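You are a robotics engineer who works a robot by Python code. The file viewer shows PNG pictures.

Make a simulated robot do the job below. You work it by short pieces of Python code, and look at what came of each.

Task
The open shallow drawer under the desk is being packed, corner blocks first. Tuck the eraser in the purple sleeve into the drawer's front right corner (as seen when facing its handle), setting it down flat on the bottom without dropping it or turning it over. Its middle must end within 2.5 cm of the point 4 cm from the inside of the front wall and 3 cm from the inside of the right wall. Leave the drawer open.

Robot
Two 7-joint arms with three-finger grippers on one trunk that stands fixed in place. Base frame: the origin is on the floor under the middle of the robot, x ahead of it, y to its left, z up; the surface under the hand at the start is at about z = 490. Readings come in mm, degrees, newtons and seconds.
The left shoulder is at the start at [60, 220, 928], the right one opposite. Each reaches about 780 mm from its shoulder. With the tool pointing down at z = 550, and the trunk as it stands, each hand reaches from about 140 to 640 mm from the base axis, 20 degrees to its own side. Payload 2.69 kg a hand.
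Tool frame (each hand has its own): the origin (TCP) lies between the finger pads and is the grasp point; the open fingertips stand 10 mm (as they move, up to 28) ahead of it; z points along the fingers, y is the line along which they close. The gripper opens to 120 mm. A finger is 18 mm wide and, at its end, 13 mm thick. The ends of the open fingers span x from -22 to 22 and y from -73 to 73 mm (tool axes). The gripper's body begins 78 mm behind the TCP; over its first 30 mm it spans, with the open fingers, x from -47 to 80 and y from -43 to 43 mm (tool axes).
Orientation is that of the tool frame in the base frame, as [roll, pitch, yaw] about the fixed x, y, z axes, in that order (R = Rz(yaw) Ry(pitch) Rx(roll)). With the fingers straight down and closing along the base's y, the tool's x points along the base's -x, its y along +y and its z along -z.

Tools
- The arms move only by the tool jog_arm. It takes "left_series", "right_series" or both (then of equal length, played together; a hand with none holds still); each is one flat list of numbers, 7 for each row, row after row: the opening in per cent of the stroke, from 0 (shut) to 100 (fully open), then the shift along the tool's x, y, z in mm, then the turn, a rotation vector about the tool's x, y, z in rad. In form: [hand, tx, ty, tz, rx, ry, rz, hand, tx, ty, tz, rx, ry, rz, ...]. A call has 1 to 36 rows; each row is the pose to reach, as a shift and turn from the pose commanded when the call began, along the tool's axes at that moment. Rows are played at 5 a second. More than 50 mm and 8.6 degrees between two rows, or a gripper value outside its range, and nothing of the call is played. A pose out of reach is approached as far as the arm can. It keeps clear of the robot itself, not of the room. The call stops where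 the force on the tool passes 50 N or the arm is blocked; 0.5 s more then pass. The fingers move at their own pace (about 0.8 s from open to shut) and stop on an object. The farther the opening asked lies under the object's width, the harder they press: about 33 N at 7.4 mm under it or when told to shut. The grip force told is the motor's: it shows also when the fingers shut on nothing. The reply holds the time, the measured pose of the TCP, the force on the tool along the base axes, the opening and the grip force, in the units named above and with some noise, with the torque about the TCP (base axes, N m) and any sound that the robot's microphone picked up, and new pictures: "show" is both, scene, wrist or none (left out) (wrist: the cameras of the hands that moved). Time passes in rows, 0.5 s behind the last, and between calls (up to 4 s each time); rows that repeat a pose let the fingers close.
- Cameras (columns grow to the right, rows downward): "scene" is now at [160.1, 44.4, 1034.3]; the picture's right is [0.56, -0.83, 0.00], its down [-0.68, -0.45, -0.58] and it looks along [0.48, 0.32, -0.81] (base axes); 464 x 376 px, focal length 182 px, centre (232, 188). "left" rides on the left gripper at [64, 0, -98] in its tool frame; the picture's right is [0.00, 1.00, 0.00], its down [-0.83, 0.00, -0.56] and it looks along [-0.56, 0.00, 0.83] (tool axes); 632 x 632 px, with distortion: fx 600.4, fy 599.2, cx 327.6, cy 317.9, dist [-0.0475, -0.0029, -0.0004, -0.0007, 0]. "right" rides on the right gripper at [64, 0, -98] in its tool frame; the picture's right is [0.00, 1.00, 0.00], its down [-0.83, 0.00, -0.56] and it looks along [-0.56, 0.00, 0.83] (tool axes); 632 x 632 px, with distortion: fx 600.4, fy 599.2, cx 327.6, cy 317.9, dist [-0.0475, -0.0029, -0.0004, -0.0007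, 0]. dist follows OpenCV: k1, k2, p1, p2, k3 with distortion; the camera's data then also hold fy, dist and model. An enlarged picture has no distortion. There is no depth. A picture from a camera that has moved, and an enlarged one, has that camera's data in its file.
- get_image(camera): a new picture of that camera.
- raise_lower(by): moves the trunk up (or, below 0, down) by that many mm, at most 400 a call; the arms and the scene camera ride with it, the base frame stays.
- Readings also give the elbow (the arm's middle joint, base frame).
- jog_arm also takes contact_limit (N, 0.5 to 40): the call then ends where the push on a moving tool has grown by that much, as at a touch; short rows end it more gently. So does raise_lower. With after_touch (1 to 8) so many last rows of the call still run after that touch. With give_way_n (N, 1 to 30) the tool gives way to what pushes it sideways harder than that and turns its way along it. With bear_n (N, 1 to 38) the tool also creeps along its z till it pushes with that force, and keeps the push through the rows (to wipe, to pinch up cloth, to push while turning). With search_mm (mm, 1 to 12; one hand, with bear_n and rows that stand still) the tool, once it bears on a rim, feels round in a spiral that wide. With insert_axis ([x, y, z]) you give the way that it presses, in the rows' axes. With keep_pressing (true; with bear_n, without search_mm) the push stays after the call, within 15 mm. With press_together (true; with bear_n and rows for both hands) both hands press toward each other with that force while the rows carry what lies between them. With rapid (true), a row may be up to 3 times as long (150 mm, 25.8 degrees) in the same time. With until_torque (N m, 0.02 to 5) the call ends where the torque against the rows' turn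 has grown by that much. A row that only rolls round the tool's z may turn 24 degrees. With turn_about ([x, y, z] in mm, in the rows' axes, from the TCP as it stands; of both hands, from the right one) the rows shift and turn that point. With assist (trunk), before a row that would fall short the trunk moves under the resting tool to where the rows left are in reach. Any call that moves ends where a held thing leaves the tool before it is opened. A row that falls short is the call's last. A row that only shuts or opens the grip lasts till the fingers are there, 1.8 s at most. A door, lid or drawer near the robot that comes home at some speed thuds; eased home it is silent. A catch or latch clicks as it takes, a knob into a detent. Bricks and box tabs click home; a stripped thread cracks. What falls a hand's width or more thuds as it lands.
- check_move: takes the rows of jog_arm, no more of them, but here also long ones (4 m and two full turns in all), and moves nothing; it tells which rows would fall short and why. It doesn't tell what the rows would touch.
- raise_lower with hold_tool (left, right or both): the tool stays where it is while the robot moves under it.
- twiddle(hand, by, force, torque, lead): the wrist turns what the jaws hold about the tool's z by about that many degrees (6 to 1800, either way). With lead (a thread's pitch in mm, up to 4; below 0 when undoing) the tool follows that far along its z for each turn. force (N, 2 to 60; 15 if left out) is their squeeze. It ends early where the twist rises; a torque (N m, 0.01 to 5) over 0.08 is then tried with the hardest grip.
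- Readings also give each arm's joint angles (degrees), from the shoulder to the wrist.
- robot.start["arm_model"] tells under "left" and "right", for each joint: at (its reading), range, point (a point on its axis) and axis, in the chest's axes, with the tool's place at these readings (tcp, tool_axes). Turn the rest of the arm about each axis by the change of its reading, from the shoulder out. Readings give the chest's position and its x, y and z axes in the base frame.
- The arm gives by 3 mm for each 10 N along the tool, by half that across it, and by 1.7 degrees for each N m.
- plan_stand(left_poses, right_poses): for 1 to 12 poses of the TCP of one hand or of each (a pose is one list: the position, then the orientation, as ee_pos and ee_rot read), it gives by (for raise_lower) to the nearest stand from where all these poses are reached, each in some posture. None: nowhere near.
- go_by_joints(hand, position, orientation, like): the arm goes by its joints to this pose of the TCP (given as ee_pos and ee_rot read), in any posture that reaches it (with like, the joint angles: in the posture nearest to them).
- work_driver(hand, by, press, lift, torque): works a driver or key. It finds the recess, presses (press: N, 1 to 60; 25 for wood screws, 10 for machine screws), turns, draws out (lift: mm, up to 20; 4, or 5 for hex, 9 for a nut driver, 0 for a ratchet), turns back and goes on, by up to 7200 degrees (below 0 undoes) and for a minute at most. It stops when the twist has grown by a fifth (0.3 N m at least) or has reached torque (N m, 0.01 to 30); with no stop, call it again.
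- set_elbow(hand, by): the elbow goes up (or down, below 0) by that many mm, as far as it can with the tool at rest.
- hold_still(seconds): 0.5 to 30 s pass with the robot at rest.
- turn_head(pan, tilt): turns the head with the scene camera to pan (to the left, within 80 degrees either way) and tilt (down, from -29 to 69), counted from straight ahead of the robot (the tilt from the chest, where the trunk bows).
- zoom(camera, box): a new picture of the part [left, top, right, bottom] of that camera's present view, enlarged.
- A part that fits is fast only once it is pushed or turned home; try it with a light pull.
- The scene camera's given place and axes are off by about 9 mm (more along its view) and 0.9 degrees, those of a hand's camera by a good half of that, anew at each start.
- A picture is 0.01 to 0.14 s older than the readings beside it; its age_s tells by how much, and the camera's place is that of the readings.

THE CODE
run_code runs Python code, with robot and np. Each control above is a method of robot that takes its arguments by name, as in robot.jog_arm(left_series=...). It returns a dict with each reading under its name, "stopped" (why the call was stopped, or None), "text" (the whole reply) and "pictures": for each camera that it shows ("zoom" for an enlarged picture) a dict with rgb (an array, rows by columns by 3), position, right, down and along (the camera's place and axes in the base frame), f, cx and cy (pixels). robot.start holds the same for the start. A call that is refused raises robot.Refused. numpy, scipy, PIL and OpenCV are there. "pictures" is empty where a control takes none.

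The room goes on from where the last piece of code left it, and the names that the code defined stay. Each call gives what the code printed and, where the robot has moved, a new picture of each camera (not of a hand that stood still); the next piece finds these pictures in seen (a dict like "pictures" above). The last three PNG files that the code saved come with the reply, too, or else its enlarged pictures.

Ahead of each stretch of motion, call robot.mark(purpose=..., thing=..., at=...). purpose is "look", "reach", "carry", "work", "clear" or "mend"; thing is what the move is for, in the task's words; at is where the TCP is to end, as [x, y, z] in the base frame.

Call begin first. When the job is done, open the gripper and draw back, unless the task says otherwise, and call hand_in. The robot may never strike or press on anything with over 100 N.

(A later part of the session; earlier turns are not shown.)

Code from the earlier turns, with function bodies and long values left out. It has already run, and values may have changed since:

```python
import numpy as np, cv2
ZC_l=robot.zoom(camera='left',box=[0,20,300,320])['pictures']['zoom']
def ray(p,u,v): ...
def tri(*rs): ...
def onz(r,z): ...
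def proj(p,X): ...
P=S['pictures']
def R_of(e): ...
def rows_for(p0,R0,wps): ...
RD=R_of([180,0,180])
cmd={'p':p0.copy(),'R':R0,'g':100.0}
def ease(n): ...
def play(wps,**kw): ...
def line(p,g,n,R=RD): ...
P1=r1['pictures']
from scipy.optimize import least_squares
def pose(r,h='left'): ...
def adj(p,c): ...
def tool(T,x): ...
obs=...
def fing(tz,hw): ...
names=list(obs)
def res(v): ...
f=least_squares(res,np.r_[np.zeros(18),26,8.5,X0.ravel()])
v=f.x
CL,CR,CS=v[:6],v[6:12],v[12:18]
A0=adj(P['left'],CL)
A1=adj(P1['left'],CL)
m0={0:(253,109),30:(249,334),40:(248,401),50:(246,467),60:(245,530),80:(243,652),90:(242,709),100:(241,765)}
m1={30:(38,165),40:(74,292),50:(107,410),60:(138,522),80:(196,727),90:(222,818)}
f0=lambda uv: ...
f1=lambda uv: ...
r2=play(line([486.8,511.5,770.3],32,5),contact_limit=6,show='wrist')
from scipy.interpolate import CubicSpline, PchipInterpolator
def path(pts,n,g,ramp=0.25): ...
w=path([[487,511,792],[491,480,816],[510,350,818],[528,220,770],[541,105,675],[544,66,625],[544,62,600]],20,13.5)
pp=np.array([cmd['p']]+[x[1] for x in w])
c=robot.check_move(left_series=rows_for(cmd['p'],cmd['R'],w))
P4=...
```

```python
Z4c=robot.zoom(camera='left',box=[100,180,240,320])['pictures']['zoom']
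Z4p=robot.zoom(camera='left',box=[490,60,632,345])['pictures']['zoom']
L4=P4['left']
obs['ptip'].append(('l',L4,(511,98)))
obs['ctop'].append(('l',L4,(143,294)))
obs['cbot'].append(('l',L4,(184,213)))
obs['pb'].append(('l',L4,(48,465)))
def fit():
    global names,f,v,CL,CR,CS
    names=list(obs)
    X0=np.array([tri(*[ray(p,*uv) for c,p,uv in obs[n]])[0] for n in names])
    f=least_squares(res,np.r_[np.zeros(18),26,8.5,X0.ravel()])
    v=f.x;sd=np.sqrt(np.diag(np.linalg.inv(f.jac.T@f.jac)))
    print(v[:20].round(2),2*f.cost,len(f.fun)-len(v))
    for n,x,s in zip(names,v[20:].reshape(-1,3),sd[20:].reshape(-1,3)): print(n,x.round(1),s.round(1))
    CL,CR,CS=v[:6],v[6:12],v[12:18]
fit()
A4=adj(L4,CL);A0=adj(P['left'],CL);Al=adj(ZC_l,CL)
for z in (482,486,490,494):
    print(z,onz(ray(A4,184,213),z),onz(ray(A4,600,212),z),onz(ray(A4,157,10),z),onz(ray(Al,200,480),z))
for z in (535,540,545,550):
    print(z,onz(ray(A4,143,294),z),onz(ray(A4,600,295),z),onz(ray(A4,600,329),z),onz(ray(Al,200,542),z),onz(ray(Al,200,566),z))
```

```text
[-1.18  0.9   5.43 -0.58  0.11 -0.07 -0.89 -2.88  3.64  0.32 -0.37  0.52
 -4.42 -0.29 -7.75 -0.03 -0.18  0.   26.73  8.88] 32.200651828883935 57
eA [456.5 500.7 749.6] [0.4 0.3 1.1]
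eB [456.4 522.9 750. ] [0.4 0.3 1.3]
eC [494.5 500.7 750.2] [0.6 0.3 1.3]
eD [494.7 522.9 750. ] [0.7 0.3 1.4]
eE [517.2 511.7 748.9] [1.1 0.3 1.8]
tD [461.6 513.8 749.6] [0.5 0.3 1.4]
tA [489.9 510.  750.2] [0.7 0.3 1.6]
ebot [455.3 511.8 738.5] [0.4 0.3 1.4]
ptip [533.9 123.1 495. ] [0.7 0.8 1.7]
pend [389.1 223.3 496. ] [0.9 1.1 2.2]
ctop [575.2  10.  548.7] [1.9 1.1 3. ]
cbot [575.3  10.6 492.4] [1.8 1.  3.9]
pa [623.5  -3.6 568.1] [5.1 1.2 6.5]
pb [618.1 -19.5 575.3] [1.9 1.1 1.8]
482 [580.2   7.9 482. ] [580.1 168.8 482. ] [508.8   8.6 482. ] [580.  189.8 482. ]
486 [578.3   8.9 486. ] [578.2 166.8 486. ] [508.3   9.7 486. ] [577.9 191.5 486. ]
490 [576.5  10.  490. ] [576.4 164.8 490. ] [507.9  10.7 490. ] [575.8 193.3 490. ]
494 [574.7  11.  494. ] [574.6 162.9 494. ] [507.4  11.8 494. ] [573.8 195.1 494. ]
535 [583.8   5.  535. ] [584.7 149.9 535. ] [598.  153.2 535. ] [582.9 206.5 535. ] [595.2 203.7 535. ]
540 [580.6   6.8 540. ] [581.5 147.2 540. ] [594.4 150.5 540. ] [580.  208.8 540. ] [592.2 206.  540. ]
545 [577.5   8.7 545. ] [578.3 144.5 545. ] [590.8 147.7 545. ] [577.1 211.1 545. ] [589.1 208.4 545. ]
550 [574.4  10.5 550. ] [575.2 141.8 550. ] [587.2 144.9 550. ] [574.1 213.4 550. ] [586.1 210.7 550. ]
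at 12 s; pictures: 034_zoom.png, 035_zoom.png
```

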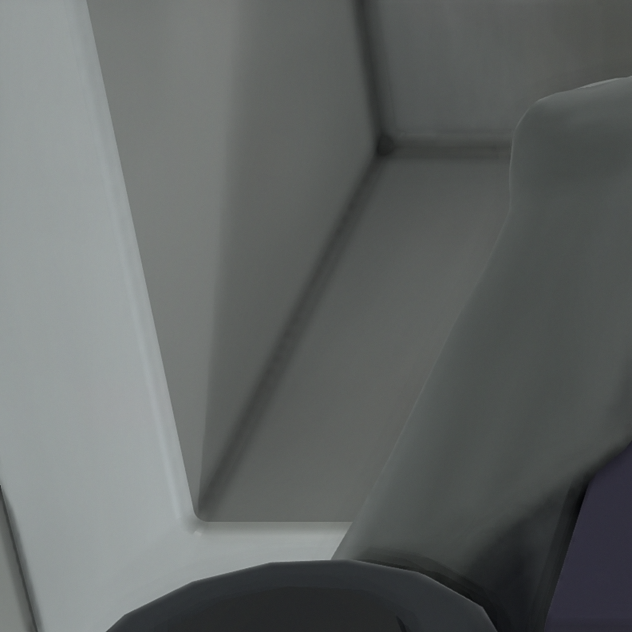

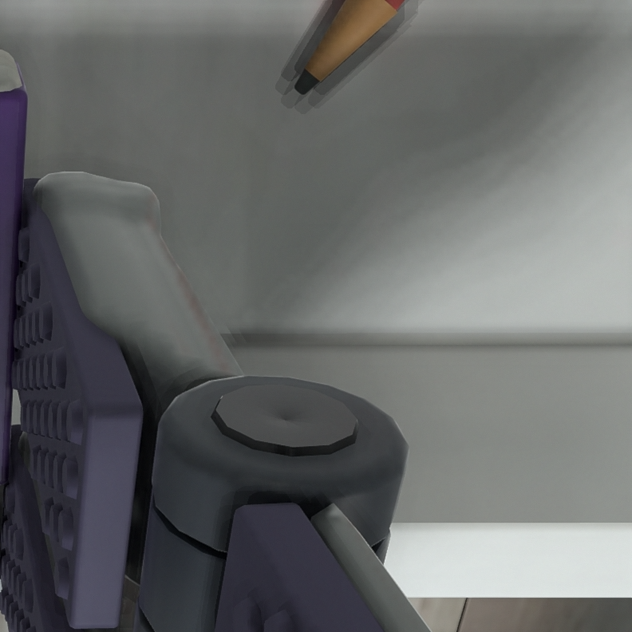

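```python
robot.mark(purpose='carry',thing='eraser in the purple sleeve',at=[541,55,522])
w=path([[541.5,56,582],[540.7,54,555],[540.7,54,531]],7,13.5,ramp=0.4)
r5=play(w,show='both');P5=r5['pictures']
Z5s=robot.zoom(camera='scene',box=[255,155,335,225])['pictures']['zoom']
```

```text
time: 13.9
left_ee_pos: [541.1, 56.5, 529.3]
left_ee_rot: [-179.9, 0.0, 179.8]
left_ft_force: [0.2, 0.4, -0.6]
left_moment: [-0.01, -0.03, -0.03]
left_grip_width: 22.2
left_gripper_force: 19.6
left_joint angles: [117.8, -4.6, 38.5, 45.3, -50.4, -54.0, 37.7]
left_elbow: [350.3, 177.9, 894.7]
right_ee_pos: [344.5, 10.1, 1002.7]
right_ee_rot: [-180.0, 0.1, 180.0]
right_ft_force: [-0.4, -1.3, 1.0]
right_moment: [-0.03, 0.05, -0.02]
right_grip_width: 120.1
right_gripper_force: 0.0
right_joint angles: [159.8, 7.7, 99.6, 79.1, 127.5, 109.1, -98.7]
right_elbow: [282.1, -229.9, 1119.2]
left joints allow a turn about the tool's z of: [210.0, -150.0]
trunk travel left (down, up): [-300.0, 138.0]
chest position: [42.5, -0.4, 939.1]
chest axes: [[0.8618, 0.0, -0.5073], [0.0, 1.0, 0.0], [0.5073, 0.0, 0.8618]]
head pan, tilt: [33.7, 54.5]
at 14 s; pictures: scene, left, 037_zoom.png
```

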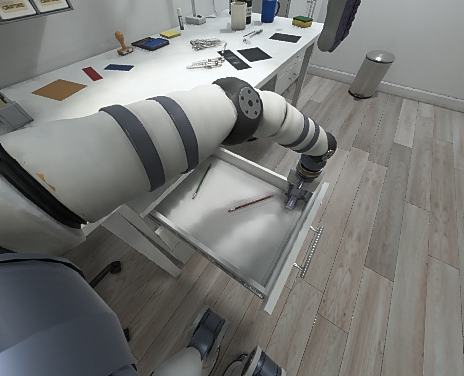

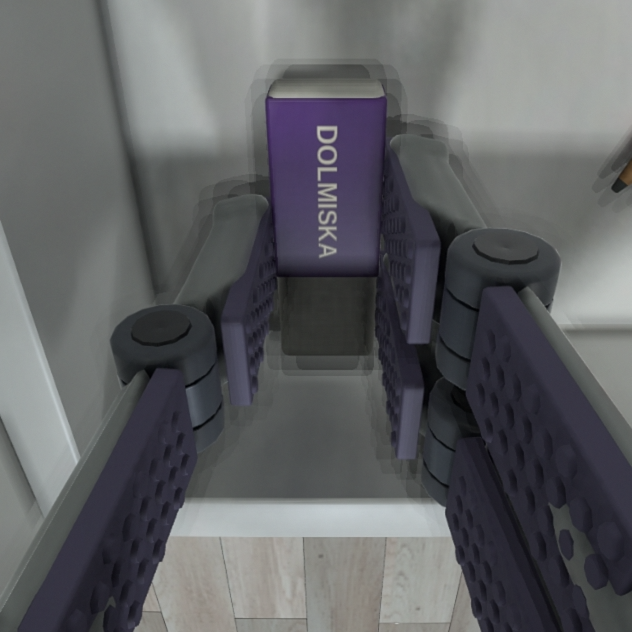

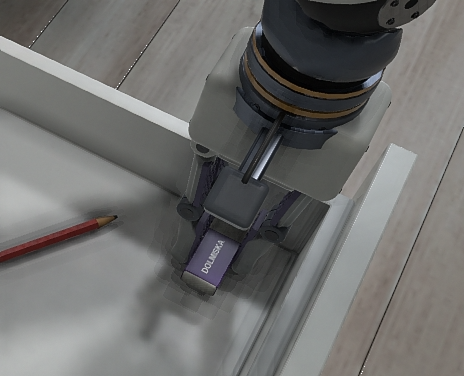

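```python
A5=adj(P5['left'],CL)
print('tip',tri(ray(A5,614,190),ray(A4,511,98)))
for z in (488,491.5,495): print(z,onz(ray(A5,600,327),z),onz(ray(A5,130,170),z),onz(ray(A4,600,212),z),onz(ray(A4,157,10),z))
w=[(13.5,cmd['p']+np.array([0,-min(k,3)*0.4,-1.5*k]),RD) for k in range(1,10)]
r6=play(w,contact_limit=3,show='wrist')
```

```text
tip (array([536. , 124.2, 489.7]), [0.9, 0.9])
488 [578.5 131.1 488. ] [531.8   7.4 488. ] [577.3 165.8 488. ] [508.1  10.2 488. ]
491.5 [576.  129.2 491.5] [530.5   8.6 491.5] [575.7 164.1 491.5] [507.7  11.1 491.5]
495 [573.6 127.2 495. ] [529.2   9.9 495. ] [574.2 162.4 495. ] [507.3  12.  495. ]
time: 16.1
left_ee_pos: [541.0, 54.4, 519.8]
left_ee_rot: [-179.9, 0.0, 179.8]
left_ft_force: [0.3, 0.0, 0.2]
left_moment: [-0.02, 0.02, -0.02]
left_grip_width: 22.2
left_gripper_force: 19.1
left_joint angles: [115.8, -5.5, 38.3, 42.5, -50.2, -54.0, 36.7]
left_elbow: [343.5, 173.8, 882.4]
right_ee_pos: [344.4, 10.1, 1002.7]
right_ee_rot: [-180.0, 0.1, 180.0]
right_ft_force: [-0.3, 0.4, -0.1]
right_moment: [0.0, -0.02, 0.01]
right_grip_width: 120.1
right_gripper_force: 0.1
right_joint angles: [159.8, 7.7, 99.6, 79.1, 127.5, 109.2, -98.7]
right_elbow: [282.1, -229.9, 1119.2]
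left joints allow a turn about the tool's z of: [210.0, -150.0]
trunk travel left (down, up): [-302.0, 136.0]
chest position: [42.4, -0.4, 939.1]
chest axes: [[0.8618, 0.0, -0.5072], [0.0, 1.0, 0.0], [0.5072, 0.0, 0.8618]]
head pan, tilt: [33.7, 54.5]
stopped in row 9 (left hand): the force on the tool changed by as much as was asked; the commanded pose now lies on the row's line, as far along as the tool got
at 16 s; pictures: scene, left
```

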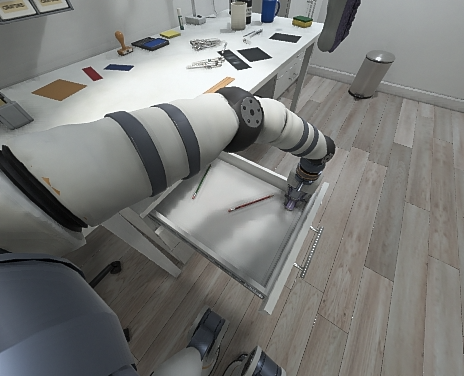

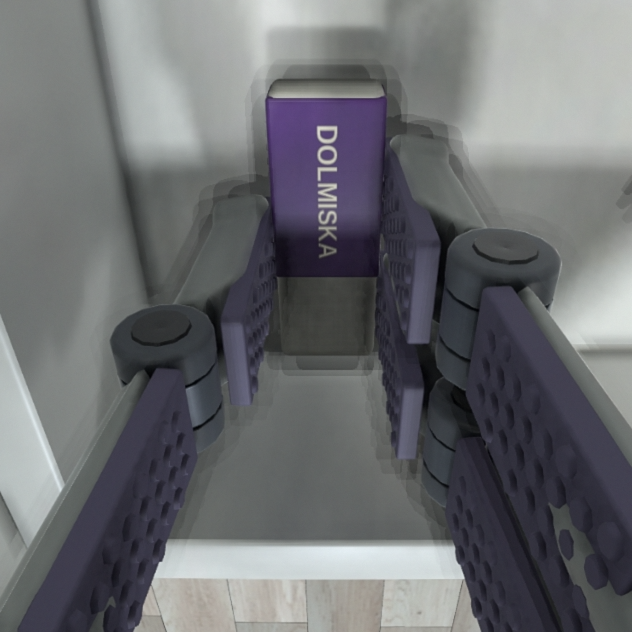

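```python
robot.mark(purpose='clear',thing='eraser in the purple sleeve',at=[530,70,660])
pc=cmd['p'].copy()
w=[(22,pc,cmd['R']),(27,pc,cmd['R']),(27,pc,cmd['R'])]
r7=play(w,show='wrist')
if r7['stopped'] is None and r7['left_grip_width']>29:
    w=path([[pc[0],pc[1]+0.5,545],[pc[0]-1,pc[1]+3,590],[530,70,660]],9,27,ramp=0.4)
    w=[(27 if p[2]<610 else min(60,27+(p[2]-610)*0.66),p,R) for g,p,R in w]
    r8=play(w,show='both');P8=r8['pictures']
    Z8s=robot.zoom(camera='scene',box=[255,155,335,225])['pictures']['zoom']
```

```text
time: 17.9
left_ee_pos: [541.1, 54.5, 519.8]
left_ee_rot: [-179.9, 0.0, 179.8]
left_ft_force: [0.1, 0.3, -0.3]
left_mean force: [0.08, -0.03, 0.11]
left_moment: [0.0, 0.02, -0.01]
left_grip_width: 32.4
left_gripper_force: 0.0
left_joint angles: [115.8, -5.5, 38.3, 42.6, -50.2, -54.0, 36.7]
left_elbow: [343.5, 173.8, 882.4]
right_ee_pos: [344.4, 10.1, 1002.7]
right_ee_rot: [-180.0, 0.1, 180.0]
right_ft_force: [0.3, 1.0, -0.1]
right_mean force: [0.08, -0.13, -0.02]
right_moment: [-0.02, 0.03, 0.03]
right_grip_width: 120.1
right_gripper_force: 0.1
right_joint angles: [159.8, 7.7, 99.6, 79.1, 127.5, 109.1, -98.7]
right_elbow: [282.1, -229.9, 1119.2]
left joints allow a turn about the tool's z of: [210.0, -150.0]
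trunk travel left (down, up): [-302.0, 136.0]
chest position: [42.5, -0.4, 939.1]
chest axes: [[0.8618, 0.0, -0.5072], [0.0, 1.0, 0.0], [0.5072, 0.0, 0.8618]]
head pan, tilt: [33.7, 54.5]
time: 20.2
left_ee_pos: [529.6, 68.7, 661.4]
left_ee_rot: [-180.0, 0.1, -179.7]
left_ft_force: [0.0, -0.3, 0.2]
left_moment: [0.0, 0.0, -0.02]
left_grip_width: 72.3
left_gripper_force: 0.1
left_joint angles: [140.5, 2.7, 40.0, 68.3, -46.9, -57.7, 43.5]
left_elbow: [342.5, 216.2, 1009.6]
right_ee_pos: [344.4, 10.1, 1002.7]
right_ee_rot: [-180.0, 0.1, 180.0]
right_ft_force: [0.5, -0.2, 0.2]
right_moment: [0.03, 0.0, -0.01]
right_grip_width: 120.1
right_gripper_force: 0.1
right_joint angles: [159.9, 7.7, 99.6, 79.0, 127.5, 109.2, -98.7]
right_elbow: [282.1, -229.9, 1119.2]
left joints allow a turn about the tool's z of: [220.0, -150.0]
trunk travel left (down, up): [-302.0, 136.0]
chest position: [42.5, -0.4, 938.6]
chest axes: [[0.8615, 0.0, -0.5078], [0.0, 1.0, 0.0], [0.5078, 0.0, 0.8615]]
head pan, tilt: [33.7, 54.5]
at 20 s; pictures: scene, left, 043_zoom.png
```

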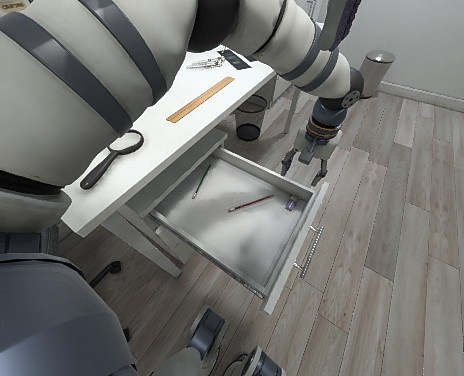

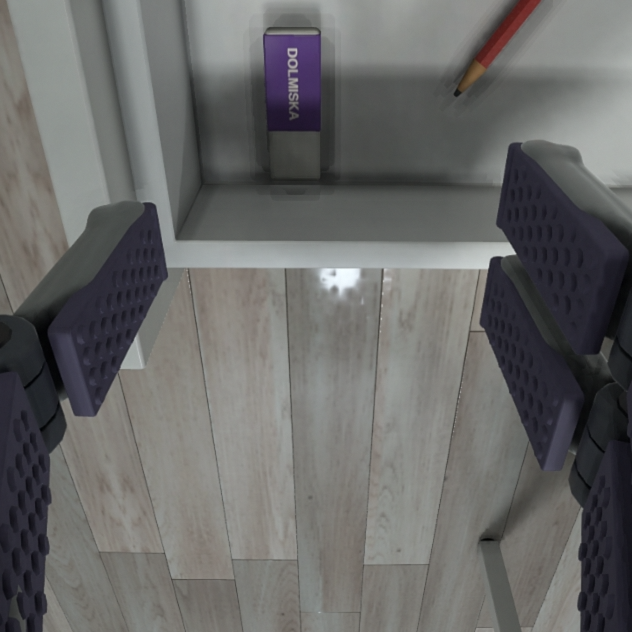

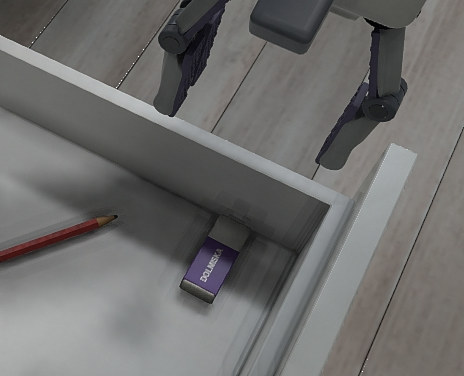

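```python
A8=adj(P8['left'],CL)
c=onz(ray(A8,203,184),490)
E=np.array([onz(ray(A8,*uv),501) for uv in [(264,35),(320,35),(270,179),(320,179)]])
m=E.mean(0);print(c,E,m)
print('from right wall',c[0]-m[0],'from front wall',m[1]-c[1],'miss',np.hypot(c[0]-m[0]-30,m[1]-c[1]-40))
```

```text
[574.6   9.5 490. ] [[508.6  42.4 501. ]
 [508.5  64.2 501. ]
 [567.8  41.8 501. ]
 [567.8  64.  501. ]] [538.175  53.1   501.   ]
from right wall 36.42500000000007 from front wall 43.599999999999994 miss 7.364823487362127
at 20 s; pictures: none, as the robot has not moved
```

Request:
hand_in()

```text
Handed in.
```

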